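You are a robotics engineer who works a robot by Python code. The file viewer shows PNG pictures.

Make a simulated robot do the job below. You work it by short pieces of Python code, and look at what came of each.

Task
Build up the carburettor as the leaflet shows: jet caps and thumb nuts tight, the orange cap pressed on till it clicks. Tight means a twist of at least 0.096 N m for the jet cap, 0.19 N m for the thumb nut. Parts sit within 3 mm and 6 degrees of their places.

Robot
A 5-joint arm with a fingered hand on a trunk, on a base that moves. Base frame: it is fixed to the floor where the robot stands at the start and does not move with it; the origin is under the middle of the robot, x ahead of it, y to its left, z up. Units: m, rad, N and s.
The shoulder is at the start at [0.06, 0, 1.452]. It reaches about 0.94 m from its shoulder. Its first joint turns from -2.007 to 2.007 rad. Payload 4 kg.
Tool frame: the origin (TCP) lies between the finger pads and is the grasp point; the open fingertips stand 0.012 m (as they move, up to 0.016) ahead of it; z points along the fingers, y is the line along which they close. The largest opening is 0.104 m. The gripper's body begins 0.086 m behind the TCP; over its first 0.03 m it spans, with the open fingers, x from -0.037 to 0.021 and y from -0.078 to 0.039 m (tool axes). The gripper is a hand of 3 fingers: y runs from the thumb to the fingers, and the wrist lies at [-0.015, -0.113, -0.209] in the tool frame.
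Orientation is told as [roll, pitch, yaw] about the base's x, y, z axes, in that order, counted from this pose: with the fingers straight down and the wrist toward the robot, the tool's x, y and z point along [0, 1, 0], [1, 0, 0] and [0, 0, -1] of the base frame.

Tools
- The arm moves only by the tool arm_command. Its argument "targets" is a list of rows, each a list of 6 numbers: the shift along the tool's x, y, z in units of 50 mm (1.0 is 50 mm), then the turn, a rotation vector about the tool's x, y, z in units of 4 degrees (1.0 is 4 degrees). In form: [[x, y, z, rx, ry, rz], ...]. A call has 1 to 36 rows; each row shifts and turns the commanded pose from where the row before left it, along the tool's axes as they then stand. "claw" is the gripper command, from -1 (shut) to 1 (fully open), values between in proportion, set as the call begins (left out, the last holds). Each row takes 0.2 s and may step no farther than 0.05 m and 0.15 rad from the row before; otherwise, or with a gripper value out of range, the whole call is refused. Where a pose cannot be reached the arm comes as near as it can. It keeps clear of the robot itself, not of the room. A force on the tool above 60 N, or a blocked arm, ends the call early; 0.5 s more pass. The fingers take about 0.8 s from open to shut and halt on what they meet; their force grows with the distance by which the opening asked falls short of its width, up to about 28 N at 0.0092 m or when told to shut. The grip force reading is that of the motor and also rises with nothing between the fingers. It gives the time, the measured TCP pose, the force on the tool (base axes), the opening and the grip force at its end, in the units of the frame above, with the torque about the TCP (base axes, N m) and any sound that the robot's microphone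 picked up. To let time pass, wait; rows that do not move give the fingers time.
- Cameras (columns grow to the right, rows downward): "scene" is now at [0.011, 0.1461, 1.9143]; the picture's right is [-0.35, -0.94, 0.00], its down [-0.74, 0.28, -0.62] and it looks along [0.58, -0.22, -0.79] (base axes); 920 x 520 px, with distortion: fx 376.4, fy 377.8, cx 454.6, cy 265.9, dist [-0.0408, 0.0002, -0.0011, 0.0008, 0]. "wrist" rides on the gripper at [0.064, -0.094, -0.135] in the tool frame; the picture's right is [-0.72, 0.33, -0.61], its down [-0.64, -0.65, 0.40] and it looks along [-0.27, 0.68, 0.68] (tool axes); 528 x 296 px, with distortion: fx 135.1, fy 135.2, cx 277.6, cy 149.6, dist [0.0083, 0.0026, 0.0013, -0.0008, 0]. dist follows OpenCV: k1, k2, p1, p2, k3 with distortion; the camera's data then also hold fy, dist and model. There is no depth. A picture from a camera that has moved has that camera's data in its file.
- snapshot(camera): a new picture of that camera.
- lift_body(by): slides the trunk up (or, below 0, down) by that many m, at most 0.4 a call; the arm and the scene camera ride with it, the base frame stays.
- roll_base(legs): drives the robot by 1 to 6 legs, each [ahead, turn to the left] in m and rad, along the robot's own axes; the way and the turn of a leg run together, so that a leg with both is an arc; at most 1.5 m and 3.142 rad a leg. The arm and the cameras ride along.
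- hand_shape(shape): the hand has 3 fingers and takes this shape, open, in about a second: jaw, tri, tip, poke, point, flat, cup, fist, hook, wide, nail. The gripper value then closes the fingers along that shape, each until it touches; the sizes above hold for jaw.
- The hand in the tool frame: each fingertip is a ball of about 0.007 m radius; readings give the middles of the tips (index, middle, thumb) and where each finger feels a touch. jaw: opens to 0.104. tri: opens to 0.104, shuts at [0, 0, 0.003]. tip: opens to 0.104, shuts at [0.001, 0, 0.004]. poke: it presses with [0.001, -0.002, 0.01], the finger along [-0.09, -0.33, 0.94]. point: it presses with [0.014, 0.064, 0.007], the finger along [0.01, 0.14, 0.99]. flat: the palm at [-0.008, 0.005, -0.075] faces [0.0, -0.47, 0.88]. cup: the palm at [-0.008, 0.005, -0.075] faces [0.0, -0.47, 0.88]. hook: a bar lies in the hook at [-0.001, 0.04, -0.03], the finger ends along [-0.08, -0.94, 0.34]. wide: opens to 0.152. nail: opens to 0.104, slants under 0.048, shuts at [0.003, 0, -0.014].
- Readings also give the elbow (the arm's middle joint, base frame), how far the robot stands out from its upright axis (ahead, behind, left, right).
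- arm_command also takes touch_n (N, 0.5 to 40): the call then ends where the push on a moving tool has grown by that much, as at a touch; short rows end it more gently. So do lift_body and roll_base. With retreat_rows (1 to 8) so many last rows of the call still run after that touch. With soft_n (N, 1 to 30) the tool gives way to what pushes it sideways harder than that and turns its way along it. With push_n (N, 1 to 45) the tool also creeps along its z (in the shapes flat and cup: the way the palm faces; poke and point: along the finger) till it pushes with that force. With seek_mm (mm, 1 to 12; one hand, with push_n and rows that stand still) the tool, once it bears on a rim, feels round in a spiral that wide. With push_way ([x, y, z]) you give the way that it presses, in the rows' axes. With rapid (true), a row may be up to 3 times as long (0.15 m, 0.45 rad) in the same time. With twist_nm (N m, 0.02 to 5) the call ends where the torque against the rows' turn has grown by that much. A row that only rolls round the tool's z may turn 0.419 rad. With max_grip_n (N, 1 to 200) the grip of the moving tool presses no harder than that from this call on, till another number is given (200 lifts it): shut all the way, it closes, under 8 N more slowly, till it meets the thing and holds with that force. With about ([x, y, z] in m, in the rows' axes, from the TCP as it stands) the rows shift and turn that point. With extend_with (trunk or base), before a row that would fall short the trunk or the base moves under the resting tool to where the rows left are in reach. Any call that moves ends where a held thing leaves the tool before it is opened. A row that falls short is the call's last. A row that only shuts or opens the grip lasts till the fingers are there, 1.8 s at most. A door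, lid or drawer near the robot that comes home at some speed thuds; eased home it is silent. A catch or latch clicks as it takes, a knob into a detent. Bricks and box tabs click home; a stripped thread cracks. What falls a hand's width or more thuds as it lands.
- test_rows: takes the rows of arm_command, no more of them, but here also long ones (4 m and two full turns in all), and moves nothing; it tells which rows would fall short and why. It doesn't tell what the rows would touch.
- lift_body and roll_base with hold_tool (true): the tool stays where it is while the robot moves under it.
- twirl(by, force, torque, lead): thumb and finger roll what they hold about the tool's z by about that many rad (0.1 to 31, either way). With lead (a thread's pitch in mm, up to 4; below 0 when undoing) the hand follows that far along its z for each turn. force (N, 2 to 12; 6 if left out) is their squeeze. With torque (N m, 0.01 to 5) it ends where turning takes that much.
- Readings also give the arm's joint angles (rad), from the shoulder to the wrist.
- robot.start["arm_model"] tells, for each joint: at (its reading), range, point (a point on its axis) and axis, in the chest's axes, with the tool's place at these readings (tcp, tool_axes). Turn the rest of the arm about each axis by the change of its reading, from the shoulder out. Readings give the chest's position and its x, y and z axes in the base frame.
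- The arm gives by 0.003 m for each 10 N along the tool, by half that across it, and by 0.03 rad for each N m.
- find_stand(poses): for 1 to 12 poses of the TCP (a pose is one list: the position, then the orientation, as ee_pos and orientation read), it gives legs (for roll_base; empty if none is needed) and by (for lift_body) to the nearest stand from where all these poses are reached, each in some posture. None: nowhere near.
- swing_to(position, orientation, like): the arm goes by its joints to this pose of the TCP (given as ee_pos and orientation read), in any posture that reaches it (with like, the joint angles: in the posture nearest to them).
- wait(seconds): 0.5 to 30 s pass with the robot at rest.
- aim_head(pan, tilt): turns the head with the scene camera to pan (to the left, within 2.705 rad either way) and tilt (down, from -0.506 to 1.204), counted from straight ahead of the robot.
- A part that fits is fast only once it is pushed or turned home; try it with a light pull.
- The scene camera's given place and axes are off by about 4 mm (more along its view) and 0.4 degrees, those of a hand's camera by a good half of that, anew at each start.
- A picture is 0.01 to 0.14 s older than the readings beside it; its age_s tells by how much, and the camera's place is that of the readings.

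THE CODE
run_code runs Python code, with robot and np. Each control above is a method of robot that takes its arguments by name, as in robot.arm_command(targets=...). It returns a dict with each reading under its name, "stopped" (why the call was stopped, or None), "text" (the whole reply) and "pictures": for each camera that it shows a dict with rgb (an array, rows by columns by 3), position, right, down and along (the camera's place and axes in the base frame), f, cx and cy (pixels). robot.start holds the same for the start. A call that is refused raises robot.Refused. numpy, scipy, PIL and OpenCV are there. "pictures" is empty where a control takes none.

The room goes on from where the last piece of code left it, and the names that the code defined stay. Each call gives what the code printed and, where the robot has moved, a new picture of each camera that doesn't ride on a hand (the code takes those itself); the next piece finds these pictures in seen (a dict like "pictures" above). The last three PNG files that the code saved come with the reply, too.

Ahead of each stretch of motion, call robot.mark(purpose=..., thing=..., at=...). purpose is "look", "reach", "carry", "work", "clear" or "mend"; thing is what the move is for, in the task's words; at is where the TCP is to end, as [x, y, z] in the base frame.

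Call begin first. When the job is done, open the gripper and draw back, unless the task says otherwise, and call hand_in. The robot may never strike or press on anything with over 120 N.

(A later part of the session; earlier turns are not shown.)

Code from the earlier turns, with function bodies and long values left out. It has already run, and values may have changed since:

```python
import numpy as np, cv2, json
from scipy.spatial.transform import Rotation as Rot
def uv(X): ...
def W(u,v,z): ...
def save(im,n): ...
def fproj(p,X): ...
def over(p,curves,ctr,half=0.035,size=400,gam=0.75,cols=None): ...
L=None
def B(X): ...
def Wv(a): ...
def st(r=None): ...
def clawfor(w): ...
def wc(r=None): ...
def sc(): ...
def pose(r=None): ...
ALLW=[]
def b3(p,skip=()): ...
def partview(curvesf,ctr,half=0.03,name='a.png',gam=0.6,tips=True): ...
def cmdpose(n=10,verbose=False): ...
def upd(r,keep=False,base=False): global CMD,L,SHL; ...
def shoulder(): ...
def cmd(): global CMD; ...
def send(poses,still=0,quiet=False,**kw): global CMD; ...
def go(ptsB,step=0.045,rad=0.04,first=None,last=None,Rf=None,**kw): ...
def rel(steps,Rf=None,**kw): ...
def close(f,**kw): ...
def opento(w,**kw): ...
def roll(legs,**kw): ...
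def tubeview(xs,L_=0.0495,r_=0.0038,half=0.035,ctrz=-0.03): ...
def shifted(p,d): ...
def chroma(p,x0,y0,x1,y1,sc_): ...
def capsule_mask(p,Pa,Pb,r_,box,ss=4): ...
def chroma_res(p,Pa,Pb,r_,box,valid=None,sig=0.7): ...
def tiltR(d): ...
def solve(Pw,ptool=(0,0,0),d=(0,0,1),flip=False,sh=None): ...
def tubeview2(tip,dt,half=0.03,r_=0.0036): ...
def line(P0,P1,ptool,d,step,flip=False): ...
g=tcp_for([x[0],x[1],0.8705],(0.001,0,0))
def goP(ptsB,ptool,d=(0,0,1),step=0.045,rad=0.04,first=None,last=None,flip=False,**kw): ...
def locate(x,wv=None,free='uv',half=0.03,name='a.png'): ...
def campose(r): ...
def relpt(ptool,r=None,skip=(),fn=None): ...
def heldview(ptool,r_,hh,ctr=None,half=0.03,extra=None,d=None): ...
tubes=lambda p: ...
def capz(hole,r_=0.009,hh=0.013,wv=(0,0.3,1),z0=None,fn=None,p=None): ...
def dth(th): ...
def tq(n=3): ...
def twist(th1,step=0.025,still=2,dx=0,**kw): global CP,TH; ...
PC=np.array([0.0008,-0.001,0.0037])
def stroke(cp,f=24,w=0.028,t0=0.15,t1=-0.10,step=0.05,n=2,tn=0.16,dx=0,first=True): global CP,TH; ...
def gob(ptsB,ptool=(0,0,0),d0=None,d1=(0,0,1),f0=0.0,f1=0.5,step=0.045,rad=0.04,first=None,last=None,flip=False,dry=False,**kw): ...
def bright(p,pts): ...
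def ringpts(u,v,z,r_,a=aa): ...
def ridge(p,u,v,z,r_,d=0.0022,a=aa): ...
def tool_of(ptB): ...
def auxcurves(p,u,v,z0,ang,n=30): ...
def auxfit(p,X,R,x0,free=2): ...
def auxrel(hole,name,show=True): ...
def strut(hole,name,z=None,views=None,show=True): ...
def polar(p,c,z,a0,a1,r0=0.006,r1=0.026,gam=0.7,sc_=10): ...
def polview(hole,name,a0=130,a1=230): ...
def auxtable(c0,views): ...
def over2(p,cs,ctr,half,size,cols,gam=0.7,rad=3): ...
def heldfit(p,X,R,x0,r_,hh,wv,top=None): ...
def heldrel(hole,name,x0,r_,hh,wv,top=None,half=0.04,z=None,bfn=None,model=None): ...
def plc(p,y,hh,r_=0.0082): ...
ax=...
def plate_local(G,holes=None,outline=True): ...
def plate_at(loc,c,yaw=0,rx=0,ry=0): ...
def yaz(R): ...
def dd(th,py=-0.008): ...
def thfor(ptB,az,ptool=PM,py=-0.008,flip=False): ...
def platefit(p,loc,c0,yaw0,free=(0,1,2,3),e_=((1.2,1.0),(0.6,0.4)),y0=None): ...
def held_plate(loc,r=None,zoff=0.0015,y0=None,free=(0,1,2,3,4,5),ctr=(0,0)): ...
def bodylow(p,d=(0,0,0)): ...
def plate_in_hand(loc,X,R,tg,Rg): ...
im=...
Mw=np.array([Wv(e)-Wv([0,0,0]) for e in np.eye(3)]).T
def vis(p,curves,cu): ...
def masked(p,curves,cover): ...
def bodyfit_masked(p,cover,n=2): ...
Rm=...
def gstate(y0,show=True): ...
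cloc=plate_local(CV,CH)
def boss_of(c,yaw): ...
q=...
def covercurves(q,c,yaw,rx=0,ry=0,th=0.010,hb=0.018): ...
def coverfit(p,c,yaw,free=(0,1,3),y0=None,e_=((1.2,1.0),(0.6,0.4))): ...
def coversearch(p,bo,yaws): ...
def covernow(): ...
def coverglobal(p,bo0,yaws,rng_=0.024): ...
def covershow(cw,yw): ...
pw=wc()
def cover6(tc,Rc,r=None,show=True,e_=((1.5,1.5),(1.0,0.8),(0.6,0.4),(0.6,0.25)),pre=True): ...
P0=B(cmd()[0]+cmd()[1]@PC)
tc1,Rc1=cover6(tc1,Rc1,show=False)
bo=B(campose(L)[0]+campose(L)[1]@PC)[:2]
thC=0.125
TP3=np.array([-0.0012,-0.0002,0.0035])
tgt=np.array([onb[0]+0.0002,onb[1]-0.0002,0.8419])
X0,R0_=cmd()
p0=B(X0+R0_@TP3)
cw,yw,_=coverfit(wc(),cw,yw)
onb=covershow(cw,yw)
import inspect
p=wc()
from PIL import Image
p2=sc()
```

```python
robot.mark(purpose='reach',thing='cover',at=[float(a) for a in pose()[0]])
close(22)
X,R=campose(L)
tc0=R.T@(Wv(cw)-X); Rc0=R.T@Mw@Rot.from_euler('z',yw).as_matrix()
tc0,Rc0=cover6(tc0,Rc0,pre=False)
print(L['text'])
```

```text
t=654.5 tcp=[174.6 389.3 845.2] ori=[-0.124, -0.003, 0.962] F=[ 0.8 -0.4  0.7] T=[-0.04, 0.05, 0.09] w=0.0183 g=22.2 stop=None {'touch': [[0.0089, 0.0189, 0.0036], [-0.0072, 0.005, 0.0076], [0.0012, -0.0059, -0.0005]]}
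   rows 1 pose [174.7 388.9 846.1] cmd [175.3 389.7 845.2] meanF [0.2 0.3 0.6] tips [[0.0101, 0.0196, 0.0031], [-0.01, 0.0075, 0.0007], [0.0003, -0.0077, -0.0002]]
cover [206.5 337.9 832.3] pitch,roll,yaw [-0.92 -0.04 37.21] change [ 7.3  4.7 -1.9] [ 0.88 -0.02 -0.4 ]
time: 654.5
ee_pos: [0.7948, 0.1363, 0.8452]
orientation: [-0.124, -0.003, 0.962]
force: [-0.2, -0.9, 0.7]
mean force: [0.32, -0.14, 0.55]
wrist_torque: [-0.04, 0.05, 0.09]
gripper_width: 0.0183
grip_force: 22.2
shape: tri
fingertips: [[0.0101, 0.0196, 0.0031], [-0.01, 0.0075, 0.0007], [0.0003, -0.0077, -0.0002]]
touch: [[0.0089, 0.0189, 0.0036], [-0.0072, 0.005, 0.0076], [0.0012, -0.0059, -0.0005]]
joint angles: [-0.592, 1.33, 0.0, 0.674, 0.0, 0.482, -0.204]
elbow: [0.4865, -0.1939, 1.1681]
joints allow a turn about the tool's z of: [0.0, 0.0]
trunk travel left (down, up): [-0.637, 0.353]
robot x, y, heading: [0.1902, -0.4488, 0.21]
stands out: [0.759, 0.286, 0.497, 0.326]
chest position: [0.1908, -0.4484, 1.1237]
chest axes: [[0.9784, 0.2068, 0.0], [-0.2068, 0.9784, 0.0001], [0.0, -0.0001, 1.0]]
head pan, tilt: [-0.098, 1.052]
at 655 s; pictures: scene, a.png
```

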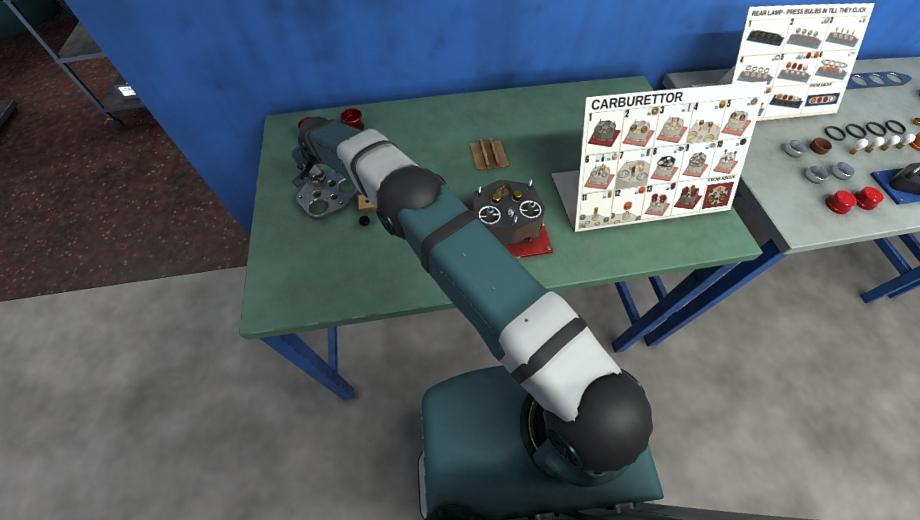

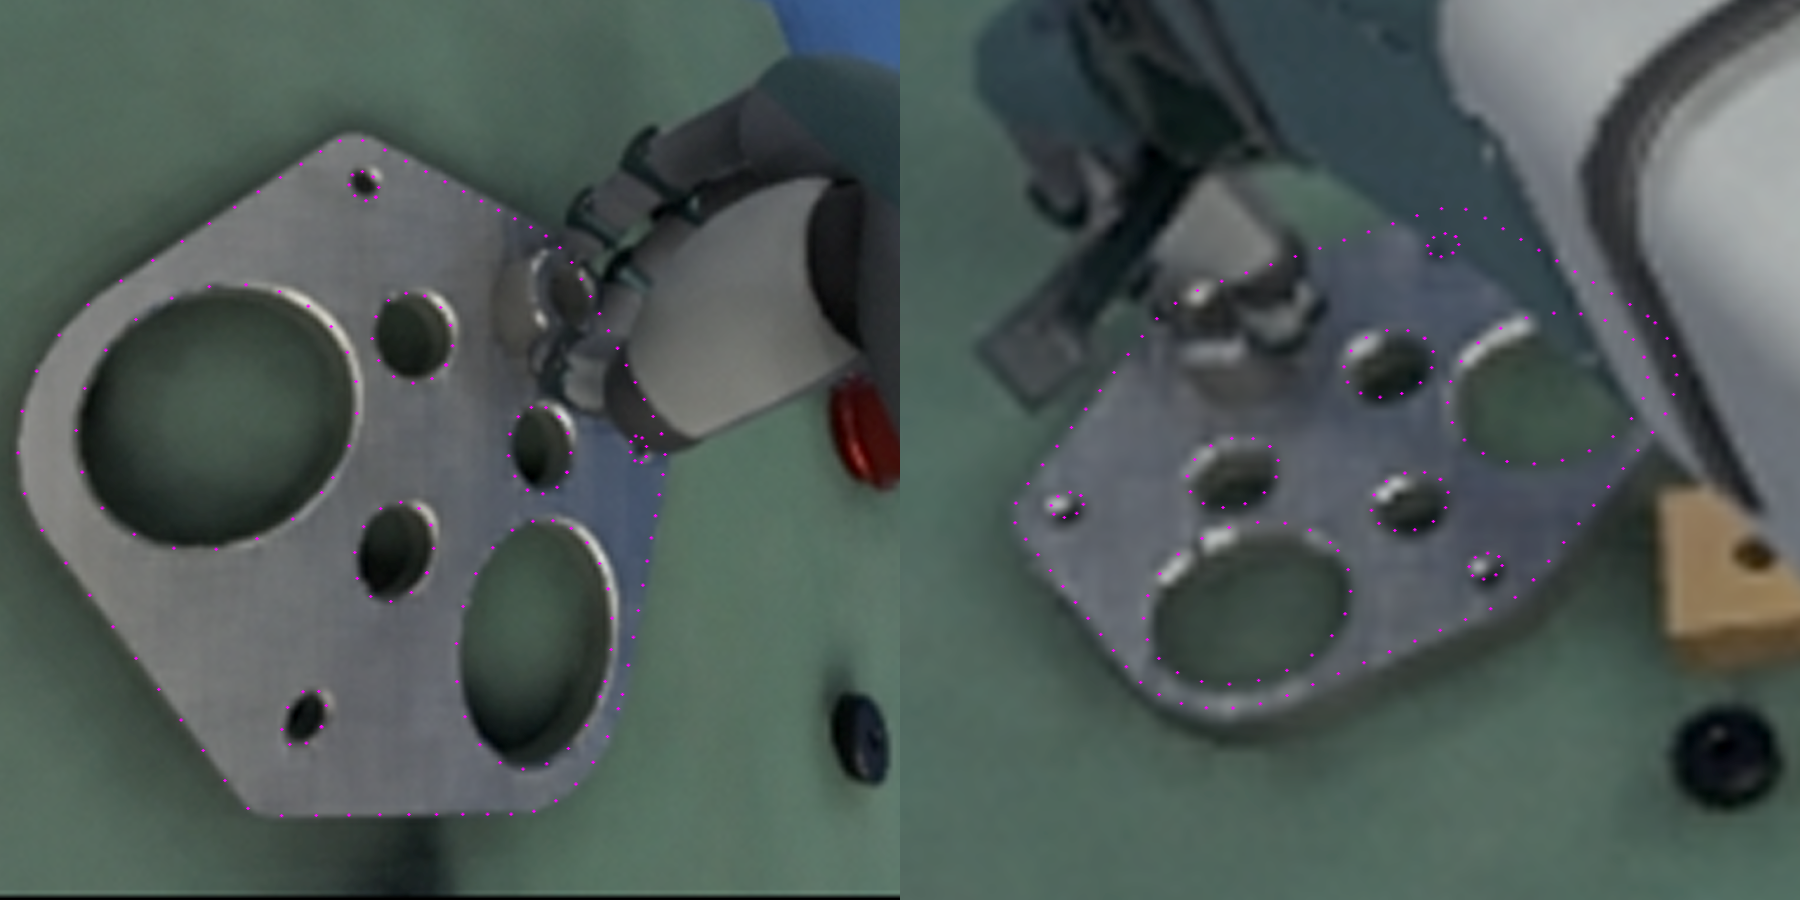

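```python
print(type(ALLW),len(ALLW),type(ALLW[-1]), ALLW[-1].keys() if hasattr(ALLW[-1],'keys') else len(ALLW[-1]))
for r in ALLW[-22:]:
    if hasattr(r,'keys') and 'fingertips' in r:
        print(r['time'],np.round(B(np.array(r['ee_pos']))*1000,1),r['orientation'],r.get('shape'),r['gripper_width'],r['grip_force'],np.round(np.array(r['fingertips'])*1000,1).tolist(),np.round(np.array(r.get('touch',[]))*1000,1).tolist() if r.get('touch') is not None and all(t is not None for t in r.get('touch')) else r.get('touch'))
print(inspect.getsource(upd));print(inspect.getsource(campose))
```

```text
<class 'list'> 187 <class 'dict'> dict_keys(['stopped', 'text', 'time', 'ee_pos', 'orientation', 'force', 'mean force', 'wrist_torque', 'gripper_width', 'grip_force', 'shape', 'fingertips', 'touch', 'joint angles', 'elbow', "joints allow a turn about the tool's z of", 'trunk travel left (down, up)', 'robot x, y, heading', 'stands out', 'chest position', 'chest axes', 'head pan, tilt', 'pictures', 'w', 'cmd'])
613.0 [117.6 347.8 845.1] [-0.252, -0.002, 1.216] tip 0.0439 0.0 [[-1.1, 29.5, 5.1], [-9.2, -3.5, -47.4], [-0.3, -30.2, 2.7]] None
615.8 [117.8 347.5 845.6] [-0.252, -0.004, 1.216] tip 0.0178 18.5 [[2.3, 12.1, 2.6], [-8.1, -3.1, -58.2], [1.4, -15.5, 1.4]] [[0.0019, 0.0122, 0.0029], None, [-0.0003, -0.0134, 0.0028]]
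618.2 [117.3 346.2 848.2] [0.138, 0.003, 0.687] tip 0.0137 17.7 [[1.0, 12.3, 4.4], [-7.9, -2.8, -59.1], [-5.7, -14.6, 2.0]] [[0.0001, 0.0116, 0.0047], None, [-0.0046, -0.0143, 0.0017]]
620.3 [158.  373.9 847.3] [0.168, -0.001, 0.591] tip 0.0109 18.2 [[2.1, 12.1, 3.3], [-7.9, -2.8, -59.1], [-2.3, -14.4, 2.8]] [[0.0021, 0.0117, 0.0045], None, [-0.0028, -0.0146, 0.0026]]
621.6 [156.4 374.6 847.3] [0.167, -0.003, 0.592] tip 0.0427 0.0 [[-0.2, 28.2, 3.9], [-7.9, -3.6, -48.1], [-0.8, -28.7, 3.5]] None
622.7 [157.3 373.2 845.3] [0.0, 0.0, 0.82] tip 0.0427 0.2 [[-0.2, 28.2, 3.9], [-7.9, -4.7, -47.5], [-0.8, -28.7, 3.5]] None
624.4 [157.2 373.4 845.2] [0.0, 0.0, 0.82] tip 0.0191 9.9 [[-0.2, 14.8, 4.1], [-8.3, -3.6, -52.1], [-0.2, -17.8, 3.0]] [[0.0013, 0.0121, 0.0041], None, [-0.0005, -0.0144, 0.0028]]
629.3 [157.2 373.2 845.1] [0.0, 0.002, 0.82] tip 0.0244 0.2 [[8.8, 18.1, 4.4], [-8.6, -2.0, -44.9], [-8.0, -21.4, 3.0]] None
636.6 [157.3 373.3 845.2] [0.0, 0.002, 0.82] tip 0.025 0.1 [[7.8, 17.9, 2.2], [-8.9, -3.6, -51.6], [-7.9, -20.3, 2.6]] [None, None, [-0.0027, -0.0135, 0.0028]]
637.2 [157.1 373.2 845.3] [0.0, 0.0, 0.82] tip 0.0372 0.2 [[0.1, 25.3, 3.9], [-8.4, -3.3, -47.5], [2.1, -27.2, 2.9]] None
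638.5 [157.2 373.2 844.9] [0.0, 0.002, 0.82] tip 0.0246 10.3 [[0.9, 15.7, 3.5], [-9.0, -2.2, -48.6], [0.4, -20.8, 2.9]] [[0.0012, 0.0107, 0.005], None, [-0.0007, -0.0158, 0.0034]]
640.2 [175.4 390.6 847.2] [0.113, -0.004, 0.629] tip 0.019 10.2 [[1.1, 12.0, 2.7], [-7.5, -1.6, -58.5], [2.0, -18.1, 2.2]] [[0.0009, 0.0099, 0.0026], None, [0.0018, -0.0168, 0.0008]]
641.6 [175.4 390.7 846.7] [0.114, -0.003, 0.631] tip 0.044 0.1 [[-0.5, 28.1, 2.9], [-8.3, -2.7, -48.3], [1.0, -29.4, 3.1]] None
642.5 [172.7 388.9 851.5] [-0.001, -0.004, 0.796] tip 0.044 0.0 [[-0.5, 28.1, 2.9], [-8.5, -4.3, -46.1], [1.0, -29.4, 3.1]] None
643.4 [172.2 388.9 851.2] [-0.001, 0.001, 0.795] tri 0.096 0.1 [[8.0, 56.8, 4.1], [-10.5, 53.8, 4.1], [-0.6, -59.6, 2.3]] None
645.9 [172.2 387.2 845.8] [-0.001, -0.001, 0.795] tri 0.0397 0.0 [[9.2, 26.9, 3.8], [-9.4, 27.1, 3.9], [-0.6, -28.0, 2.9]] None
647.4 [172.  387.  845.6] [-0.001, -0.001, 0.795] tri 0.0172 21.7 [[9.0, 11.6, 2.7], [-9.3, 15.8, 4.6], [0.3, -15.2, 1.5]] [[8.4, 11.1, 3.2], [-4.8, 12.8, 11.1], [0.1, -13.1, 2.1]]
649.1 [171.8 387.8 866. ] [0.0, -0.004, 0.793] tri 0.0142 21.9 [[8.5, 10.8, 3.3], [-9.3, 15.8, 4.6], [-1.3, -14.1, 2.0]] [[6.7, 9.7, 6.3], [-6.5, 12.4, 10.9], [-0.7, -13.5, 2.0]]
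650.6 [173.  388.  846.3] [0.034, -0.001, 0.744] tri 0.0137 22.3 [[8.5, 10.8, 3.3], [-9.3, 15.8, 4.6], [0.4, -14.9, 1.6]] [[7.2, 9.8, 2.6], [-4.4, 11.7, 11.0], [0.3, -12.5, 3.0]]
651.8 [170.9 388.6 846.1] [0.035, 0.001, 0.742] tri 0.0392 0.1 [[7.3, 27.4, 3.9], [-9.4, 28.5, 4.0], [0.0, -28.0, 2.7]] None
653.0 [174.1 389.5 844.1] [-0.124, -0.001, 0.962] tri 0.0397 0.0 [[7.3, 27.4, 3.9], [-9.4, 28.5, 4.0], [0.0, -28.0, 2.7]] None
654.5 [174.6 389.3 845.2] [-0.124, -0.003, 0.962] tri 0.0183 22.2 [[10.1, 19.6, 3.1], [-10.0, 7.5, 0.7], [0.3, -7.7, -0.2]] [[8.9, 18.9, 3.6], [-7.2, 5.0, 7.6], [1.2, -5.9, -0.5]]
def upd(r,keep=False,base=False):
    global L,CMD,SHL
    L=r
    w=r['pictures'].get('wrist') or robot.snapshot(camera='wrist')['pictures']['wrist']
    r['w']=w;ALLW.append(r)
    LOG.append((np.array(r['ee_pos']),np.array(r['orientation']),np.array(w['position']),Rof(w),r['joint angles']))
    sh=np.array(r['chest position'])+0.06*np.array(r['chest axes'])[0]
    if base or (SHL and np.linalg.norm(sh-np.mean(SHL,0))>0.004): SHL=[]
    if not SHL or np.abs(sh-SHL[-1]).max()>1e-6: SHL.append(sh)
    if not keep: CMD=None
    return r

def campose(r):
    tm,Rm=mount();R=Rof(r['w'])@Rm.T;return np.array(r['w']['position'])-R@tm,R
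at 655 s; pictures: none, as the robot has not moved
```

```python
for r in ALLW[:-22]:
    if r['grip_force']>5:
        print(r['time'],np.round(B(np.array(r['ee_pos']))*1000,0),r.get('shape'),r['gripper_width'],r['grip_force'],np.round(np.array(r['fingertips'])[[0,2]]*1000,1).tolist(),[None if t is None else np.round(np.array(t)*1000,1).tolist() for t in r['touch']] if r.get('touch') else None)
ims=[]
for k in (-6,-5,-2,-1):
    r=ALLW[k];p=wc(r);X,R=campose(r)
    tips=[X+R@np.array(t) for t in r['fingertips']]
    ims.append(over(p,[np.array(tips)],X+R@[0,0,0.003],0.04,450,gam=0.6))
save(np.hstack(ims),'a.png')
```

```text
23.2, 2.9]]
93.0 [656. 150. 939.] jaw 0.0369 25.7 [[5.8, 27.4, 4.0], [-1.7, -26.9, 3.1]] [[6.0, 24.6, 4.7], [-10.1, 21.9, 4.3], [-1.2, -23.6, 2.7]]
94.3 [656. 150. 933.] jaw 0.0365 25.8 [[7.4, 27.9, 3.8], [-0.4, -27.3, 2.8]] [[6.2, 24.3, 4.0], [-9.4, 21.3, 4.4], [-0.3, -22.5, 2.4]]
95.2 [657. 150. 930.] jaw 0.0365 25.9 [[7.4, 27.9, 3.8], [-0.4, -27.3, 2.8]] [[5.9, 24.3, 3.0], [-8.6, 22.8, 4.2], [1.6, -23.9, 3.3]]
104.2 [340. 303. 872.] tri 0.0002 9.9 [[9.1, 3.0, 3.3], [-0.6, -7.9, 3.5]] [[2.7, 2.5, 3.9], [-5.1, 5.3, 3.8], [0.8, -2.0, 3.0]]
107.1 [635. 185. 970.] tri 0.0002 10.1 [[8.8, -0.2, 2.5], [0.0, -2.2, 1.1]] None
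109.1 [637. 178. 966.] tri 0.0002 9.7 [[8.8, -0.2, 2.5], [0.0, -2.2, 1.1]] None
111.0 [636. 178. 952.] tri 0.0002 10.5 [[7.9, -0.3, 2.3], [0.8, -0.7, 1.3]] [[4.6, 10.5, -10.0], None, None]
113.3 [637. 178. 935.] tri 0.0002 9.8 [[7.6, -0.8, 1.2], [0.8, -0.7, 1.3]] None
114.8 [639. 169. 934.] tri 0.0002 10.0 [[7.4, -0.2, 2.8], [0.8, -0.7, 1.3]] [None, [-1.5, 17.1, -7.4], None]
116.1 [641. 157. 936.] tri 0.0002 9.8 [[7.4, -0.2, 2.8], [0.8, -0.7, 1.3]] [None, [-2.7, 27.0, -10.1], None]
117.8 [644. 141. 935.] tri 0.0002 10.1 [[7.4, -0.2, 2.8], [0.8, -0.7, 1.3]] None
119.0 [601. 169. 990.] tri 0.0002 10.0 [[7.4, -0.2, 2.8], [0.8, -0.7, 1.3]] None
124.6 [293. 303. 870.] tip 0.0025 6.1 [[1.7, 6.6, 5.6], [-0.3, -11.5, 2.8]] [[1.8, 3.0, 4.8], None, [1.1, -6.2, 2.5]]
127.1 [469. 240. 990.] tip 0.0025 5.5 [[1.7, 6.6, 5.6], [-0.3, -11.5, 2.8]] [[2.7, 3.0, 4.6], None, [0.9, -6.6, 2.5]]
128.9 [586. 187. 968.] tip 0.0024 6.3 [[1.7, 6.6, 5.6], [0.8, -11.9, 2.7]] [[2.1, 1.3, 4.6], None, [1.5, -6.2, 3.1]]
131.1 [587. 189. 931.] tip 0.0026 6.2 [[1.7, 6.6, 5.6], [0.8, -11.9, 2.7]] [[2.5, 2.7, 5.2], None, [0.7, -6.0, 3.2]]
138.9 [ 89.  44. 836.] tip 0.0133 8.0 [[1.8, 13.4, 3.4], [0.5, -15.8, 2.8]] [[0.3, 8.7, 4.1], None, [0.4, -10.1, 3.7]]
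142.7 [587. 188. 941.] tip 0.0122 8.4 [[1.8, 13.4, 3.4], [0.7, -15.1, 3.3]] [[0.1, 9.0, 4.4], None, [0.7, -10.8, 3.4]]
144.4 [586. 189. 934.] tip 0.0116 8.1 [[1.8, 13.4, 3.4], [1.5, -16.1, 3.0]] [[0.9, 8.8, 3.7], None, [2.6, -10.3, 3.2]]
210.6 [587. 187. 928.] tip 0.0145 9.1 [[0.9, 13.5, 3.1], [1.6, -15.4, 3.0]] [[2.1, 11.3, 5.7], None, [-0.3, -11.6, 3.8]]
212.6 [588. 188. 929.] tip 0.0156 26.2 [[1.4, 12.7, 2.6], [0.2, -14.3, 2.0]] [[1.3, 9.2, 2.9], None, [0.8, -9.9, 2.4]]
213.9 [588. 189. 930.] tip 0.0126 26.0 [[1.1, 13.0, 3.6], [-1.7, -14.2, 3.6]] [[1.2, 9.0, 3.8], None, [-1.0, -10.0, 2.8]]
215.4 [588. 189. 930.] tip 0.0124 26.0 [[1.1, 13.0, 3.6], [-2.8, -13.5, 1.4]] [[-0.8, 7.5, 3.7], None, [-0.9, -10.2, 3.8]]
216.7 [591. 185. 930.] tip 0.012 26.1 [[1.1, 13.0, 3.6], [-1.4, -13.6, 1.2]] [[2.5, 8.9, 4.1], None, [0.7, -9.1, 3.2]]
223.1 [587. 187. 931.] tip 0.012 27.9 [[0.8, 12.1, 3.8], [0.3, -14.8, 2.8]] [[-0.2, 9.4, 3.7], None, [-0.4, -10.2, 3.2]]
225.4 [588. 187. 930.] tip 0.0129 28.3 [[1.4, 12.8, 4.0], [-2.2, -14.4, 2.4]] [[2.5, 8.9, 4.2], None, [-1.0, -10.2, 2.4]]
228.4 [587. 193. 933.] tip 0.007 19.0 [[1.6, 8.5, 2.9], [9.9, 5.2, -3.8]] [[2.8, 4.5, 2.4], None, None]
253.0 [587. 186. 930.] tri 0.0114 16.6 [[8.3, 11.8, 4.1], [0.8, -12.6, 2.3]] [[8.0, 8.8, 6.6], [-4.9, 7.6, 3.0], [0.2, -7.9, 2.8]]
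255.1 [587. 186. 929.] tri 0.0093 22.4 [[8.3, 11.8, 4.1], [-1.8, -12.3, 1.9]] [[6.8, 9.2, 3.9], [-4.7, 9.5, 7.6], [-0.5, -8.4, 2.9]]
258.6 [586. 185. 930.] tri 0.0091 26.3 [[7.0, 11.8, 3.7], [2.2, -12.1, 2.8]] [[4.8, 8.8, 3.7], [-6.5, 9.0, 8.8], [1.6, -7.9, 3.1]]
268.7 [588. 188. 928.] tip 0.0257 7.5 [[1.2, 13.0, 1.2], [0.0, -15.7, 0.7]] [[0.5, 9.2, 2.4], None, [1.3, -9.9, 1.3]]
313.0 [688. 609. 836.] tip 0.0161 8.3 [[0.3, 14.1, 3.6], [-0.4, -14.6, 1.8]] [[0.8, 8.8, 4.0], None, [-0.8, -9.9, 2.7]]
315.9 [639. 268. 960.] tip 0.0166 7.9 [[0.3, 14.1, 3.6], [-0.4, -14.6, 1.8]] [[-0.6, 8.3, 3.4], None, [0.9, -8.1, 3.0]]
317.2 [634. 188. 961.] tip 0.0166 8.4 [[0.3, 14.1, 3.6], [-0.4, -14.6, 1.8]] [[-0.1, 8.5, 2.8], None, [0.3, -8.5, 3.3]]
318.3 [636. 189. 942.] tip 0.0166 8.0 [[0.3, 14.1, 3.6], [-0.4, -14.6, 1.8]] [[0.2, 10.2, 2.4], None, [-0.8, -8.4, 3.1]]
319.9 [636. 188. 934.] tip 0.0173 7.8 [[0.6, 12.8, 2.6], [0.0, -16.3, 3.4]] [[0.4, 8.7, 2.2], None, [-0.3, -9.0, 3.5]]
320.2 [636. 188. 935.] tip 0.0163 7.8 [[0.2, 12.6, 3.4], [0.0, -16.3, 3.4]] [[-0.4, 7.8, 4.3], None, [-0.4, -10.2, 3.9]]
442.9 [636. 186. 928.] tip 0.0136 23.9 [[0.4, 12.2, 3.9], [0.3, -13.7, 2.5]] [[0.5, 8.3, 3.5], None, [0.2, -9.1, 2.0]]
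446.7 [634. 187. 929.] tip 0.0125 23.4 [[1.2, 11.8, 4.0], [-0.2, -15.9, 1.2]] [[0.3, 8.8, 2.4], None, [0.5, -9.8, 1.3]]
448.2 [635. 188. 929.] tip 0.0119 23.9 [[1.2, 11.8, 4.0], [-4.9, -13.9, 2.0]] [[0.1, 7.7, 3.4], None, [-3.1, -9.9, 1.5]]
454.7 [588. 187. 928.] tip 0.0102 23.7 [[0.8, 11.6, 4.0], [-1.6, -14.2, 2.0]] [[1.2, 8.7, 5.1], None, [-0.5, -9.7, 3.3]]
456.2 [590. 187. 929.] tip 0.0097 23.9 [[0.8, 11.6, 4.0], [-2.9, -14.7, 3.7]] [[1.8, 9.3, 4.1], None, [-0.8, -9.2, 2.0]]
461.5 [586. 186. 929.] tip 0.0112 24.5 [[1.6, 12.0, 3.7], [0.2, -14.4, 2.5]] [[0.3, 8.7, 5.1], None, [-1.7, -10.3, 1.9]]
463.0 [586. 186. 929.] tip 0.0103 23.3 [[1.6, 12.0, 3.7], [-3.9, -13.4, 2.2]] [[1.1, 9.5, 3.0], None, [-3.5, -10.2, 2.2]]
470.7 [201. 183. 852.] tip 0.0093 11.7 [[1.5, 9.2, 4.5], [-0.1, -12.7, 3.2]] [[-0.1, 6.1, 4.4], None, [1.3, -8.3, 3.0]]
474.2 [658. 150. 952.] tip 0.0086 12.0 [[1.5, 9.2, 4.5], [1.1, -12.9, 2.6]] [[1.0, 6.5, 3.7], None, [0.8, -8.6, 2.6]]
475.1 [658. 152. 948.] tip 0.0086 12.1 [[1.5, 9.2, 4.5], [1.1, -12.9, 2.6]] [[1.2, 6.4, 4.4], None, [1.0, -8.5, 2.7]]
477.9 [658. 152. 932.] tip 0.008 11.6 [[1.5, 9.2, 4.5], [1.5, -12.6, 3.8]] [[0.9, 6.1, 3.7], None, [2.2, -7.9, 2.6]]
488.4 [ 61. 163. 853.] tip 0.0101 11.7 [[0.6, 9.8, 4.2], [0.0, -12.9, 2.5]] [[0.1, 5.5, 4.4], None, [1.5, -7.5, 3.1]]
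492.6 [565. 153. 950.] tip 0.0102 12.0 [[0.6, 9.8, 4.2], [0.0, -12.9, 2.5]] [[-0.2, 6.9, 3.8], None, [1.4, -8.2, 2.6]]
495.6 [564. 152. 932.] tip 0.0095 11.8 [[0.6, 9.8, 4.2], [0.0, -12.9, 2.5]] [[1.6, 5.4, 3.8], None, [-0.5, -8.5, 1.9]]
507.2 [564. 152. 932.] tip 0.0095 6.3 [[0.6, 10.7, 3.6], [0.0, -13.4, 2.1]] [[0.8, 6.2, 3.7], None, [0.0, -7.8, 2.8]]
516.7 [564. 152. 932.] tip 0.0075 6.3 [[0.9, 11.4, 3.7], [-1.4, -13.1, 3.4]] [[1.4, 5.6, 4.4], None, [-1.9, -7.0, 2.5]]
517.7 [565. 152. 932.] tip 0.0062 5.9 [[0.9, 11.4, 3.7], [0.2, -13.3, 2.9]] [[1.2, 5.7, 3.9], None, [-1.5, -8.2, 3.1]]
518.9 [565. 151. 932.] tip 0.0062 6.0 [[0.9, 11.4, 3.7], [0.2, -11.9, 3.0]] [[1.1, 5.7, 4.2], None, [-1.4, -8.0, 3.3]]
526.0 [460. 443. 873.] tip 0.0037 5.2 [[0.7, 8.2, 3.6], [0.4, -9.5, 2.5]] [[1.6, 2.8, 3.3], None, [1.0, -3.2, 3.0]]
527.0 [459. 445. 900.] tip 0.0041 5.4 [[0.7, 8.2, 3.6], [0.4, -9.5, 2.5]] [[1.2, 3.6, 3.6], None, [0.0, -2.4, 2.2]]
542.6 [452.  91. 871.] tip 0.0029 5.7 [[2.2, 6.7, 4.6], [-0.2, -9.2, 2.3]] [[1.2, 1.9, 3.9], None, [0.7, -3.2, 2.3]]
557.6 [160.  80. 850.] tip 0.009 5.3 [[0.9, 10.5, 4.1], [0.0, -12.5, 3.2]] [[0.8, 5.7, 3.7], None, [-0.4, -7.5, 3.3]]
558.0 [160.  80. 850.] tip 0.0079 5.1 [[0.9, 10.5, 4.1], [-0.1, -11.5, 3.2]] [[1.3, 6.0, 3.5], None, [-0.6, -6.6, 2.8]]
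564.1 [612. 148. 936.] tip 0.0079 5.2 [[0.9, 10.5, 4.1], [-0.1, -11.5, 3.2]] [[0.4, 6.6, 4.8], None, [-0.1, -5.6, 2.9]]
571.1 [631. 400. 839.] tip 0.0889 8.2 [[-0.5, 51.2, 4.0], [-0.4, -52.1, 2.9]] [[0.0, 46.0, 1.4], None, [1.2, -45.7, 0.7]]
572.5 [631. 399. 904.] tip 0.0888 8.3 [[-0.5, 51.2, 4.0], [-0.4, -52.1, 2.9]] [[-0.2, 47.3, 3.7], None, [0.8, -45.9, 1.1]]
575.5 [609. 150. 950.] tip 0.0888 7.5 [[-0.5, 51.2, 4.0], [-0.4, -52.1, 2.9]] [[0.1, 47.4, 3.6], None, [1.5, -45.6, 1.4]]
577.2 [611. 150. 940.] tip 0.0888 7.9 [[-0.5, 51.2, 4.0], [-0.4, -52.1, 2.9]] [[-0.2, 47.6, 3.0], None, [-0.2, -46.6, 0.7]]
578.6 [613. 150. 938.] tip 0.0905 8.1 [[0.2, 51.8, 4.2], [-0.3, -51.0, 4.5]] [[1.2, 47.3, 4.7], None, [-0.4, -46.0, 2.2]]
580.5 [611. 150. 923.] tip 0.0906 7.5 [[0.2, 51.8, 4.2], [-0.3, -51.0, 4.5]] [[-0.1, 46.4, 4.9], None, [0.7, -44.9, 1.5]]
590.4 [113. 320. 845.] tip 0.0226 9.8 [[0.2, 14.9, 3.0], [1.0, -19.1, 3.2]] [[1.4, 12.9, 3.6], None, [0.7, -15.1, 3.4]]
at 655 s; pictures: a.png
```

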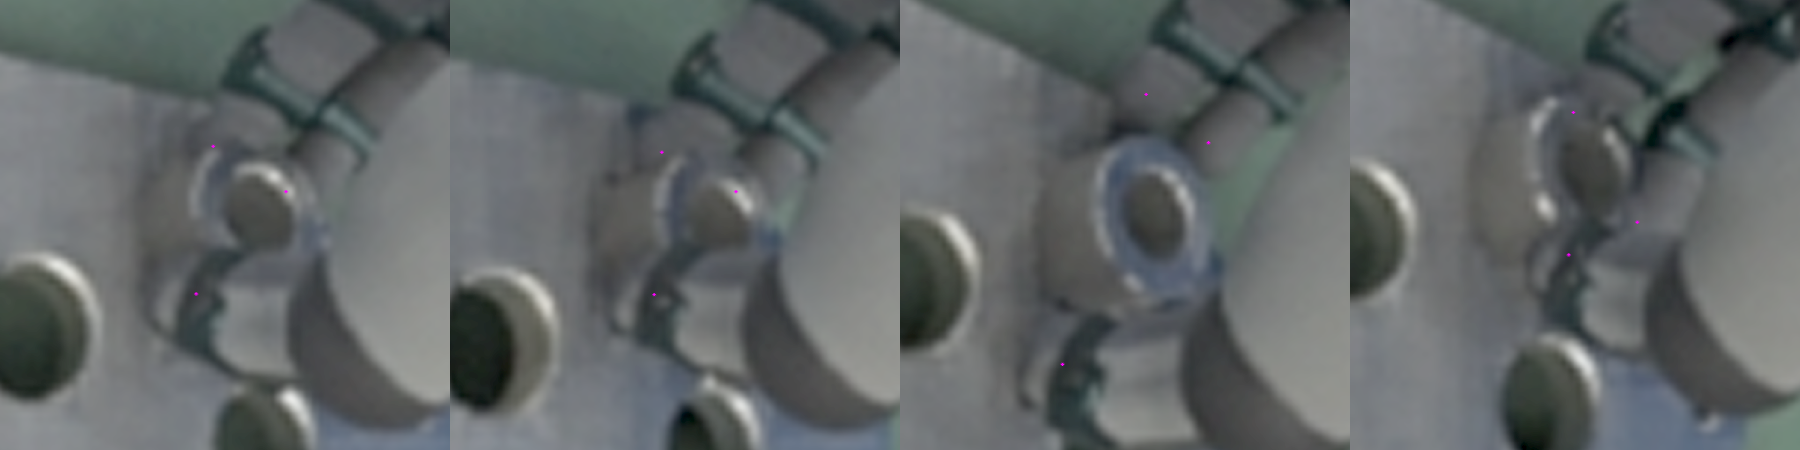

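```python
print(len(cloc),[len(c) for c in cloc])
import matplotlib
matplotlib.use('Agg')
import matplotlib.pyplot as plt
fig,ax=plt.subplots(1,2,figsize=(16,8))
for c in cloc: ax[0].plot(c[:,0]*1000,c[:,1]*1000,'.')
ax[0].set_aspect('equal');ax[0].grid()
X,R=campose(L)
p=wc(ALLW[-2])
# rectified picture of the cover in its own frame
Rm=Rot.from_euler('z',yw).as_matrix()
g=np.stack(np.meshgrid(np.arange(-0.1,0.1,0.0003),np.arange(0.11,-0.07,-0.0003)),-1)
q=np.concatenate([g,np.zeros(g.shape[:2]+(1,))],-1)@Rm.T+cw
pw=W(q[...,0].ravel(),q[...,1].ravel(),q[...,2].ravel())
uv=fproj(p,pw).reshape(g.shape).astype(np.float32)
im=cv2.remap(p['rgb'],uv[...,0],uv[...,1],cv2.INTER_CUBIC)
ax[1].imshow((im/255.)**0.7,extent=[-100,100,-70,110]);ax[1].grid(alpha=0.3)
plt.tight_layout();plt.savefig('a.png',dpi=100)
print(np.round(cloc[0]*1000,1)[::3].tolist())
```

```text
9 [46, 46, 27, 27, 25, 17, 17, 17, 150]
Traceback (most recent call last):
  File "code193", line 2, in <module>
    import matplotlib
ModuleNotFoundError: No module named 'matplotlib'
at 655 s; pictures: none, as the robot has not moved
```

```python
def rect_cover(p,c,yaw,dz=0):
    Rm=Rot.from_euler('z',yaw).as_matrix()
    g=np.stack(np.meshgrid(np.arange(-0.1,0.1,0.00025),np.arange(0.11,-0.07,-0.00025)),-1)
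    q=np.concatenate([g,np.zeros(g.shape[:2]+(1,))+dz],-1)@Rm.T+c
    pw=W(q[...,0].ravel(),q[...,1].ravel(),q[...,2].ravel())
    uv=fproj(p,pw).reshape(g.shape).astype(np.float32)
    im=cv2.remap(p['rgb'],uv[...,0],uv[...,1],cv2.INTER_CUBIC);im=(255*(im/255.)**0.7).astype(np.uint8)
    for cu in cloc:
        for a in cu: cv2.circle(im,(int((a[0]+0.1)/0.00025),int((0.11-a[1])/0.00025)),2,(255,0,255),-1)
    for k in range(-100,101,20):
        cv2.putText(im,str(k),(int((k+100)*4),15),0,0.5,(255,255,0));cv2.putText(im,str(k),(0,int((110-k)*4)),0,0.5,(255,255,0))
    return im
ks=[i for i,r in enumerate(ALLW) if 584<r['time']<616];print([(i,ALLW[i]['time']) for i in ks])
save(np.hstack([rect_cover(wc(ALLW[-2]),cw,yw),rect_cover(wc(ALLW[-8]),cw,yw)]),'a.png')
print(np.round(cloc[-1]*1000,1)[::3].tolist())
for c in cloc[:-1]: print(np.round(c.mean(0)*1000,1),np.round(np.linalg.norm(c-c.mean(0),axis=1).mean()*1000,2))
```

```text
[(159, 584.4), (160, 587.5), (161, 588.9), (162, 590.4), (163, 597.3), (164, 610.4), (165, 613.0), (166, 615.8)]
[[78.0, 0.0], [77.1, 9.6], [75.9, 19.2], [74.7, 28.7], [73.5, 38.3], [72.3, 47.9], [71.2, 57.5], [67.9, 66.4], [59.8, 71.3], [50.8, 74.9], [41.9, 78.4], [32.9, 82.0], [23.9, 85.6], [15.0, 89.2], [5.9, 92.4], [-3.7, 92.8], [-12.9, 90.0], [-21.9, 86.4], [-30.8, 82.8], [-39.8, 79.3], [-48.7, 75.7], [-57.7, 72.1], [-66.3, 68.0], [-70.9, 59.7], [-72.1, 50.1], [-73.2, 40.6], [-74.4, 31.0], [-75.6, 21.4], [-76.8, 11.8], [-77.9, 2.2], [-77.1, -7.3], [-73.6, -16.2], [-67.5, -23.7], [-59.5, -29.0], [-50.4, -32.1], [-41.2, -35.0], [-31.9, -37.8], [-22.7, -40.6], [-13.5, -43.5], [-4.3, -46.3], [5.2, -46.0], [14.4, -43.2], [23.6, -40.3], [32.9, -37.5], [42.1, -34.7], [51.3, -31.8], [60.4, -28.6], [68.2, -23.0], [74.0, -15.4], [77.4, -6.4]]
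[-45.5   0. ] 24.79
[46.5  0. ] 24.79
[-23.6  36. ] 11.19
[24.4 36. ] 11.19
[ 0.4 -4. ] 9.39
[-57.8  58. ] 3.99
[58.2 58. ] 3.99
[  0.2 -34. ] 3.99
at 655 s; pictures: a.png
```

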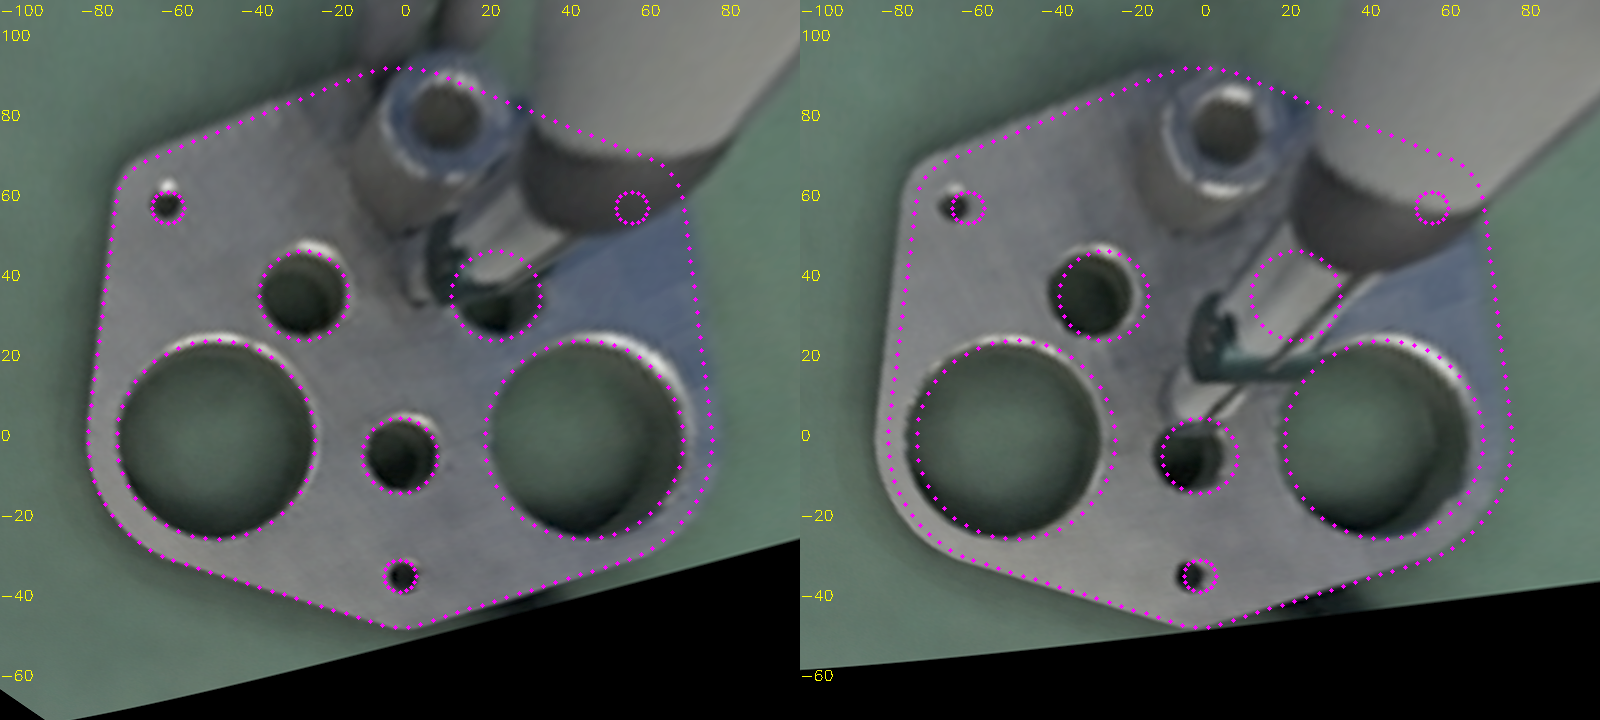

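```python
X,R=campose(L)
bt=tc0+Rc0@[0,0.065,0.011];print('boss in tool (seen)',bt*1000)
Xc,Rc_=cmd()
bw=Xc+Rc_@bt   # by commanded pose
print(B(bw)*1000)
TP4=np.array([-0.0026,-0.0005,0.0035])
tgt=B(bw);tgt[2]=0.8413
robot.mark(purpose='mend',thing='cover',at=[float(a) for a in solve(Wv(tgt),TP4,dth(thC))[0]])
p1=solve(Wv(tgt),TP4,dth(thC));print(B(p1[0])*1000)
send([(Xc,Rc_),p1],still=1,claw=clawfor(0.040))
cw0=B(X+R@tc0);cw0[2]=0.8303
out=coverfit(wc(),cw0,np.radians(37.2));print(out)
```

```text
boss in tool (seen) [5.7248 5.8035 4.0038]
[167.6431 390.9544 840.5368]
[165.     389.4179 844.4485]
t=656.2 tcp=[163.6 387.9 843.6] ori=[-0.122, 0.002, 0.973] F=[-0.1  0.8  0.2] T=[-0.02, 0.01, -0.01] w=0.0408 g=0.1 stop=None 
   rows 3 pose [164.1 387.3 843.6] cmd [165.  389.4 844.4] meanF  tips [[0.0091, 0.0273, 0.0041], [-0.0091, 0.0268, 0.0041], [0.0007, -0.028, 0.0037]]
(array([0.2048, 0.3371, 0.8303]), np.float64(0.6560390848981353), array([-1.7699, -0.8696,  0.    ,  0.6777,  0.    ,  0.    ]))
at 656 s; pictures: scene
```

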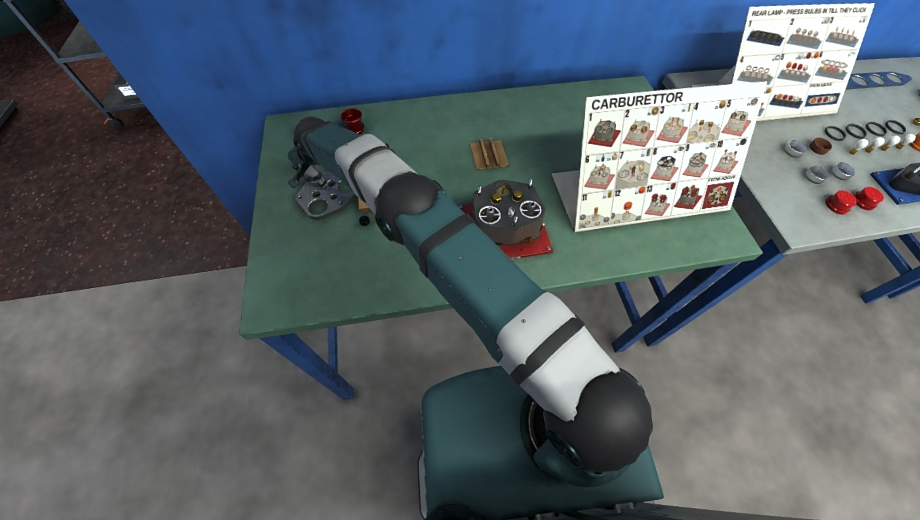

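```python
cw,yw=out[0],out[1]
X,R=campose(L)
bo=boss_of(cw,yw);print(bo*1000,'in tool',R.T@(W(bo[0],bo[1],0.8413)-X)*1000,'yaw rel',np.degrees(yw-(yaz(R)-np.pi/2)))
ims=[]
for k in (-1,-3):
    r=ALLW[k];p=wc(r);X_,R_=campose(r)
    tips=[X_+R_@np.array(t) for t in r['fingertips']]
    cu=covercurves(p,cw,yw) if k==-1 else []
    ims.append(over(p,[np.array(tips)]+cu,X_+R_@[0,0,0.003],0.05,800,gam=0.6))
save(np.hstack(ims),'a.png')
# boss before the first (good) grip
for k in range(-9,-2):
    r=ALLW[k];X_,R_=campose(r)
    if r['grip_force']<1 and r['shape']=='tri':
        c_,y_,_=coverfit(wc(r),np.array([0.2149,0.3389,0.8303]),0.644);b_=boss_of(c_,y_)
        print(r['time'],c_*1000,np.degrees(y_),R_.T@(W(b_[0],b_[1],0.8413)-X_)*1000)
```

```text
[165.1068 388.5867] in tool [-1.311   1.1484  2.5575] yaw rel -1.8484260707940363
643.4 [212.2721 337.0146 830.3   ] 36.94969164444079 [-0.9617  0.4005  9.9777]
645.9 [212.0074 336.3916 830.3   ] 36.792562669492035 [-1.571   0.347   3.4903]
651.8 [215.1666 337.3455 830.3   ] 36.8729305727411 [-5.1402  0.7958  5.8049]
653.0 [214.9153 338.9173 830.3   ] 36.91716372064227 [-0.6702  0.3132  4.3489]
at 656 s; pictures: a.png
```

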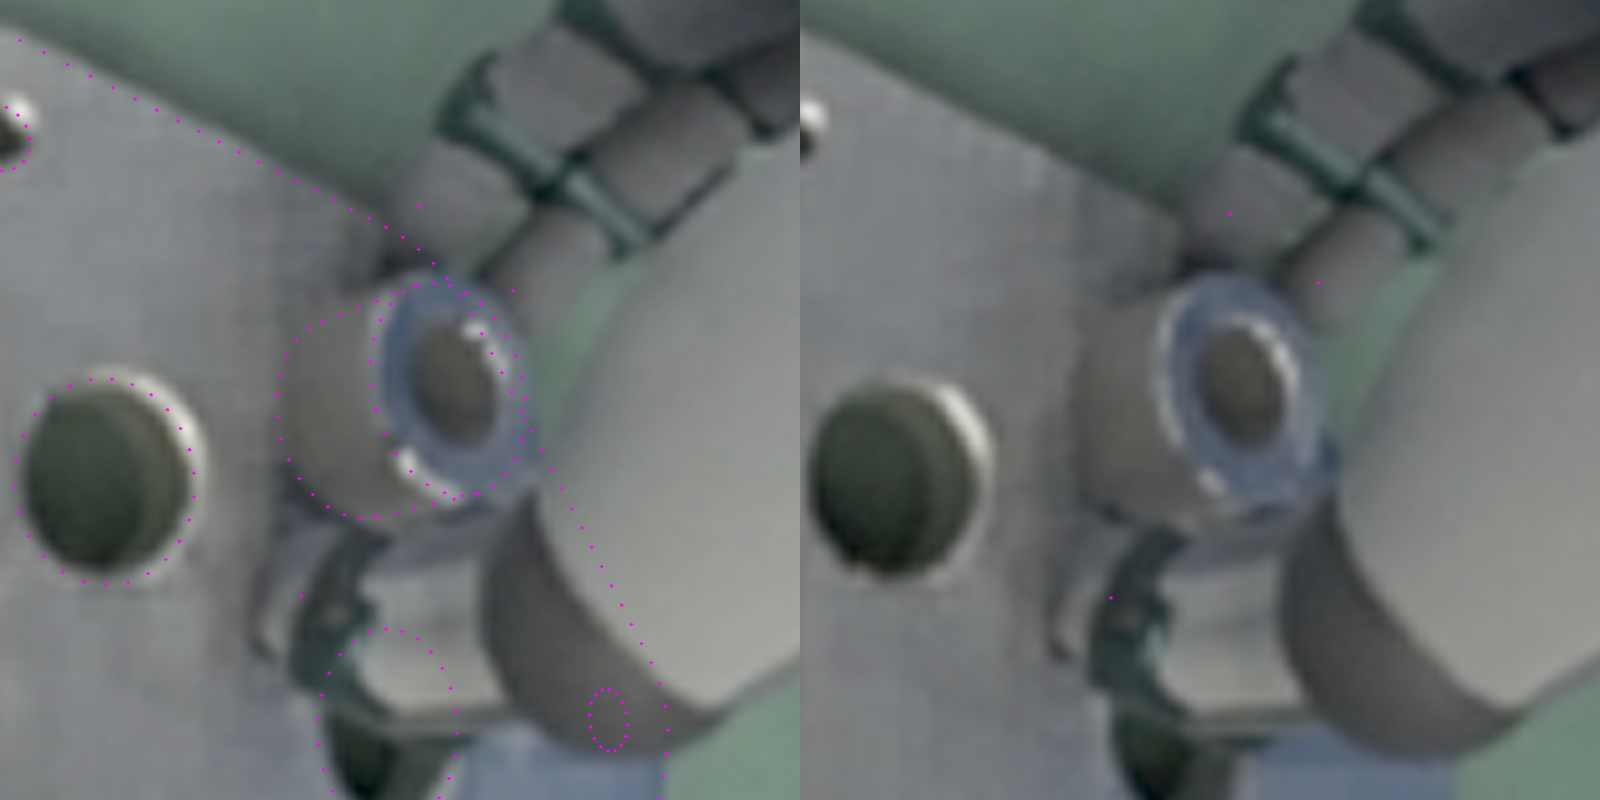

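```python
Xc,Rc_=cmd()
tg2=B(Xc+Rc_@TP4+Rc_@[0.0014,0.0008,0]);tg2[2]=0.8413
p1=solve(Wv(tg2),TP4,dth(thC))
robot.mark(purpose='reach',thing='cover',at=[float(a) for a in p1[0]])
send([p1],still=1,claw=-1,max_grip_n=7.9)
print(L['touch'])
```

```text
t=657.1 tcp=[164.5 388.3 844.1] ori=[-0.122, 0.002, 0.973] F=[ 0.4 -1.1  0.9] T=[0.0, 0.01, -0.01] w=0.0306 g=0.1 stop=None {'touch': [None, None, [0.0025, -0.0196, 0.0081]]}
   rows 2 pose [164.1 388.7 844.6] cmd [163.4 389.1 844.4] meanF  tips [[0.0092, 0.0258, 0.0045], [-0.0088, 0.0185, 0.0036], [-0.0001, -0.0221, 0.0031]]
[None, None, [0.0025, -0.0196, 0.0081]]
at 657 s; pictures: scene
```

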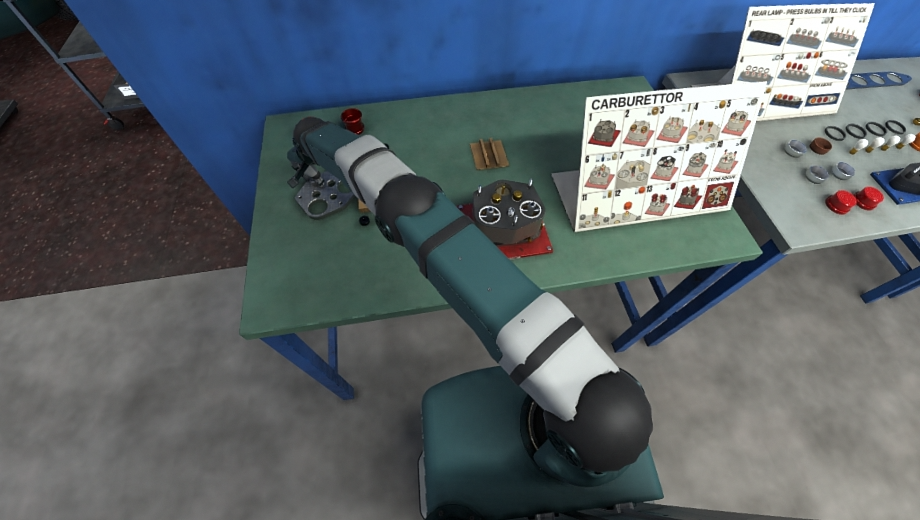

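```python
tg2[2]=0.8433
p1=solve(Wv(tg2),TP4,dth(thC))
send([p1],still=4)
print(L['touch'])
```

```text
t=658.6 tcp=[162.9 387.9 847.2] ori=[-0.122, 0.002, 0.973] F=[ 0.1 -0.6  1.5] T=[0.02, 0.01, 0.02] w=0.0231 g=3.2 stop=None {'touch': [None, [-0.0054, 0.0122, 0.0071], [0.0005, -0.0137, 0.0031]]}
   rows 5 pose [163.6 388.2 847.7] cmd [163.4 389.1 846.4] meanF [ 0.4 -0.4 -0. ] tips [[0.0082, 0.0212, 0.0027], [-0.0084, 0.015, 0.0041], [0.0013, -0.017, 0.0023]]
[None, [-0.0054, 0.0122, 0.0071], [0.0005, -0.0137, 0.0031]]
at 659 s; pictures: scene
```

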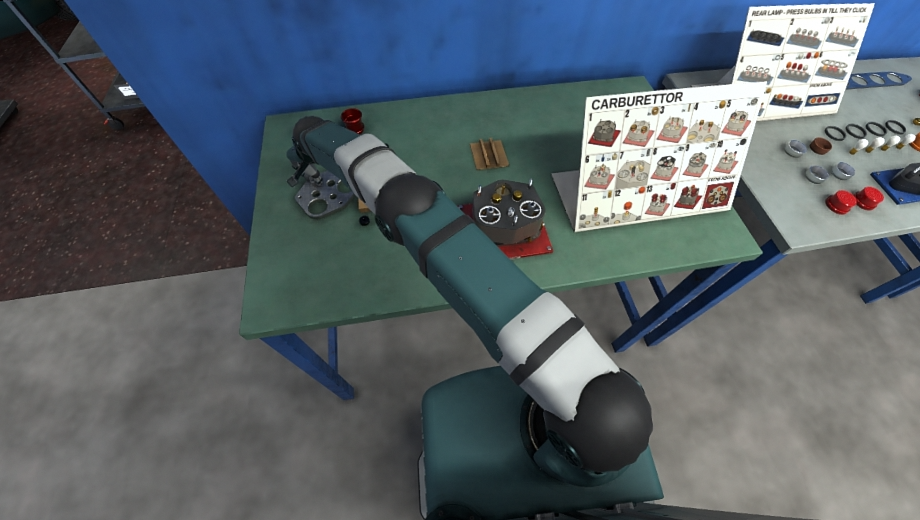

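```python
opento(0.036)
close(18)
print(L['touch'])
X,R=campose(L)
tc0=R.T@(Wv(cw)-X); Rc0=R.T@Mw@Rot.from_euler('z',yw).as_matrix()
tc0,Rc0=cover6(tc0,Rc0,pre=False)
print('boss in tool',(tc0+Rc0@[0,0.065,0.011])*1000)
```

```text
t=659.6 tcp=[163.2 388.2 846.5] ori=[-0.122, 0.002, 0.973] F=[ 0.7  0.2 -0.3] T=[-0.03, 0.0, -0.01] w=0.0355 g=0.0 stop=None 
   rows 1 pose [163.8 388.4 847.1] cmd [163.4 389.1 846.4] meanF [-0.  -0.1  0.6] tips [[0.0077, 0.025, 0.0037], [-0.0085, 0.0251, 0.0041], [0.0006, -0.0253, 0.0019]]
t=660.9 tcp=[162.9 388.2 846.6] ori=[-0.122, 0.002, 0.973] F=[-1.2 -0.9  0.3] T=[0.06, -0.05, -0.05] w=0.0178 g=17.7 stop=None {'touch': [[0.008, 0.0117, 0.0046], [-0.0044, 0.0125, 0.0105], [0.0008, -0.0132, 0.0023]]}
   rows 1 pose [163.5 388.3 847.2] cmd [163.4 389.1 846.4] meanF [-0.3  0.  -0.1] tips [[0.0079, 0.0119, 0.004], [-0.0103, 0.015, 0.0034], [0.0016, -0.0138, 0.002]]
[[0.008, 0.0117, 0.0046], [-0.0044, 0.0125, 0.0105], [0.0008, -0.0132, 0.0023]]
cover [206.2 340.1 831.9] pitch,roll,yaw [-0.71 -0.11 38.06] change [-2.6  1.6 -0.5] [ 0.65 -0.09 -0.55]
boss in tool [-2.6967  1.1319  6.1001]
at 661 s; pictures: scene, a.png
```

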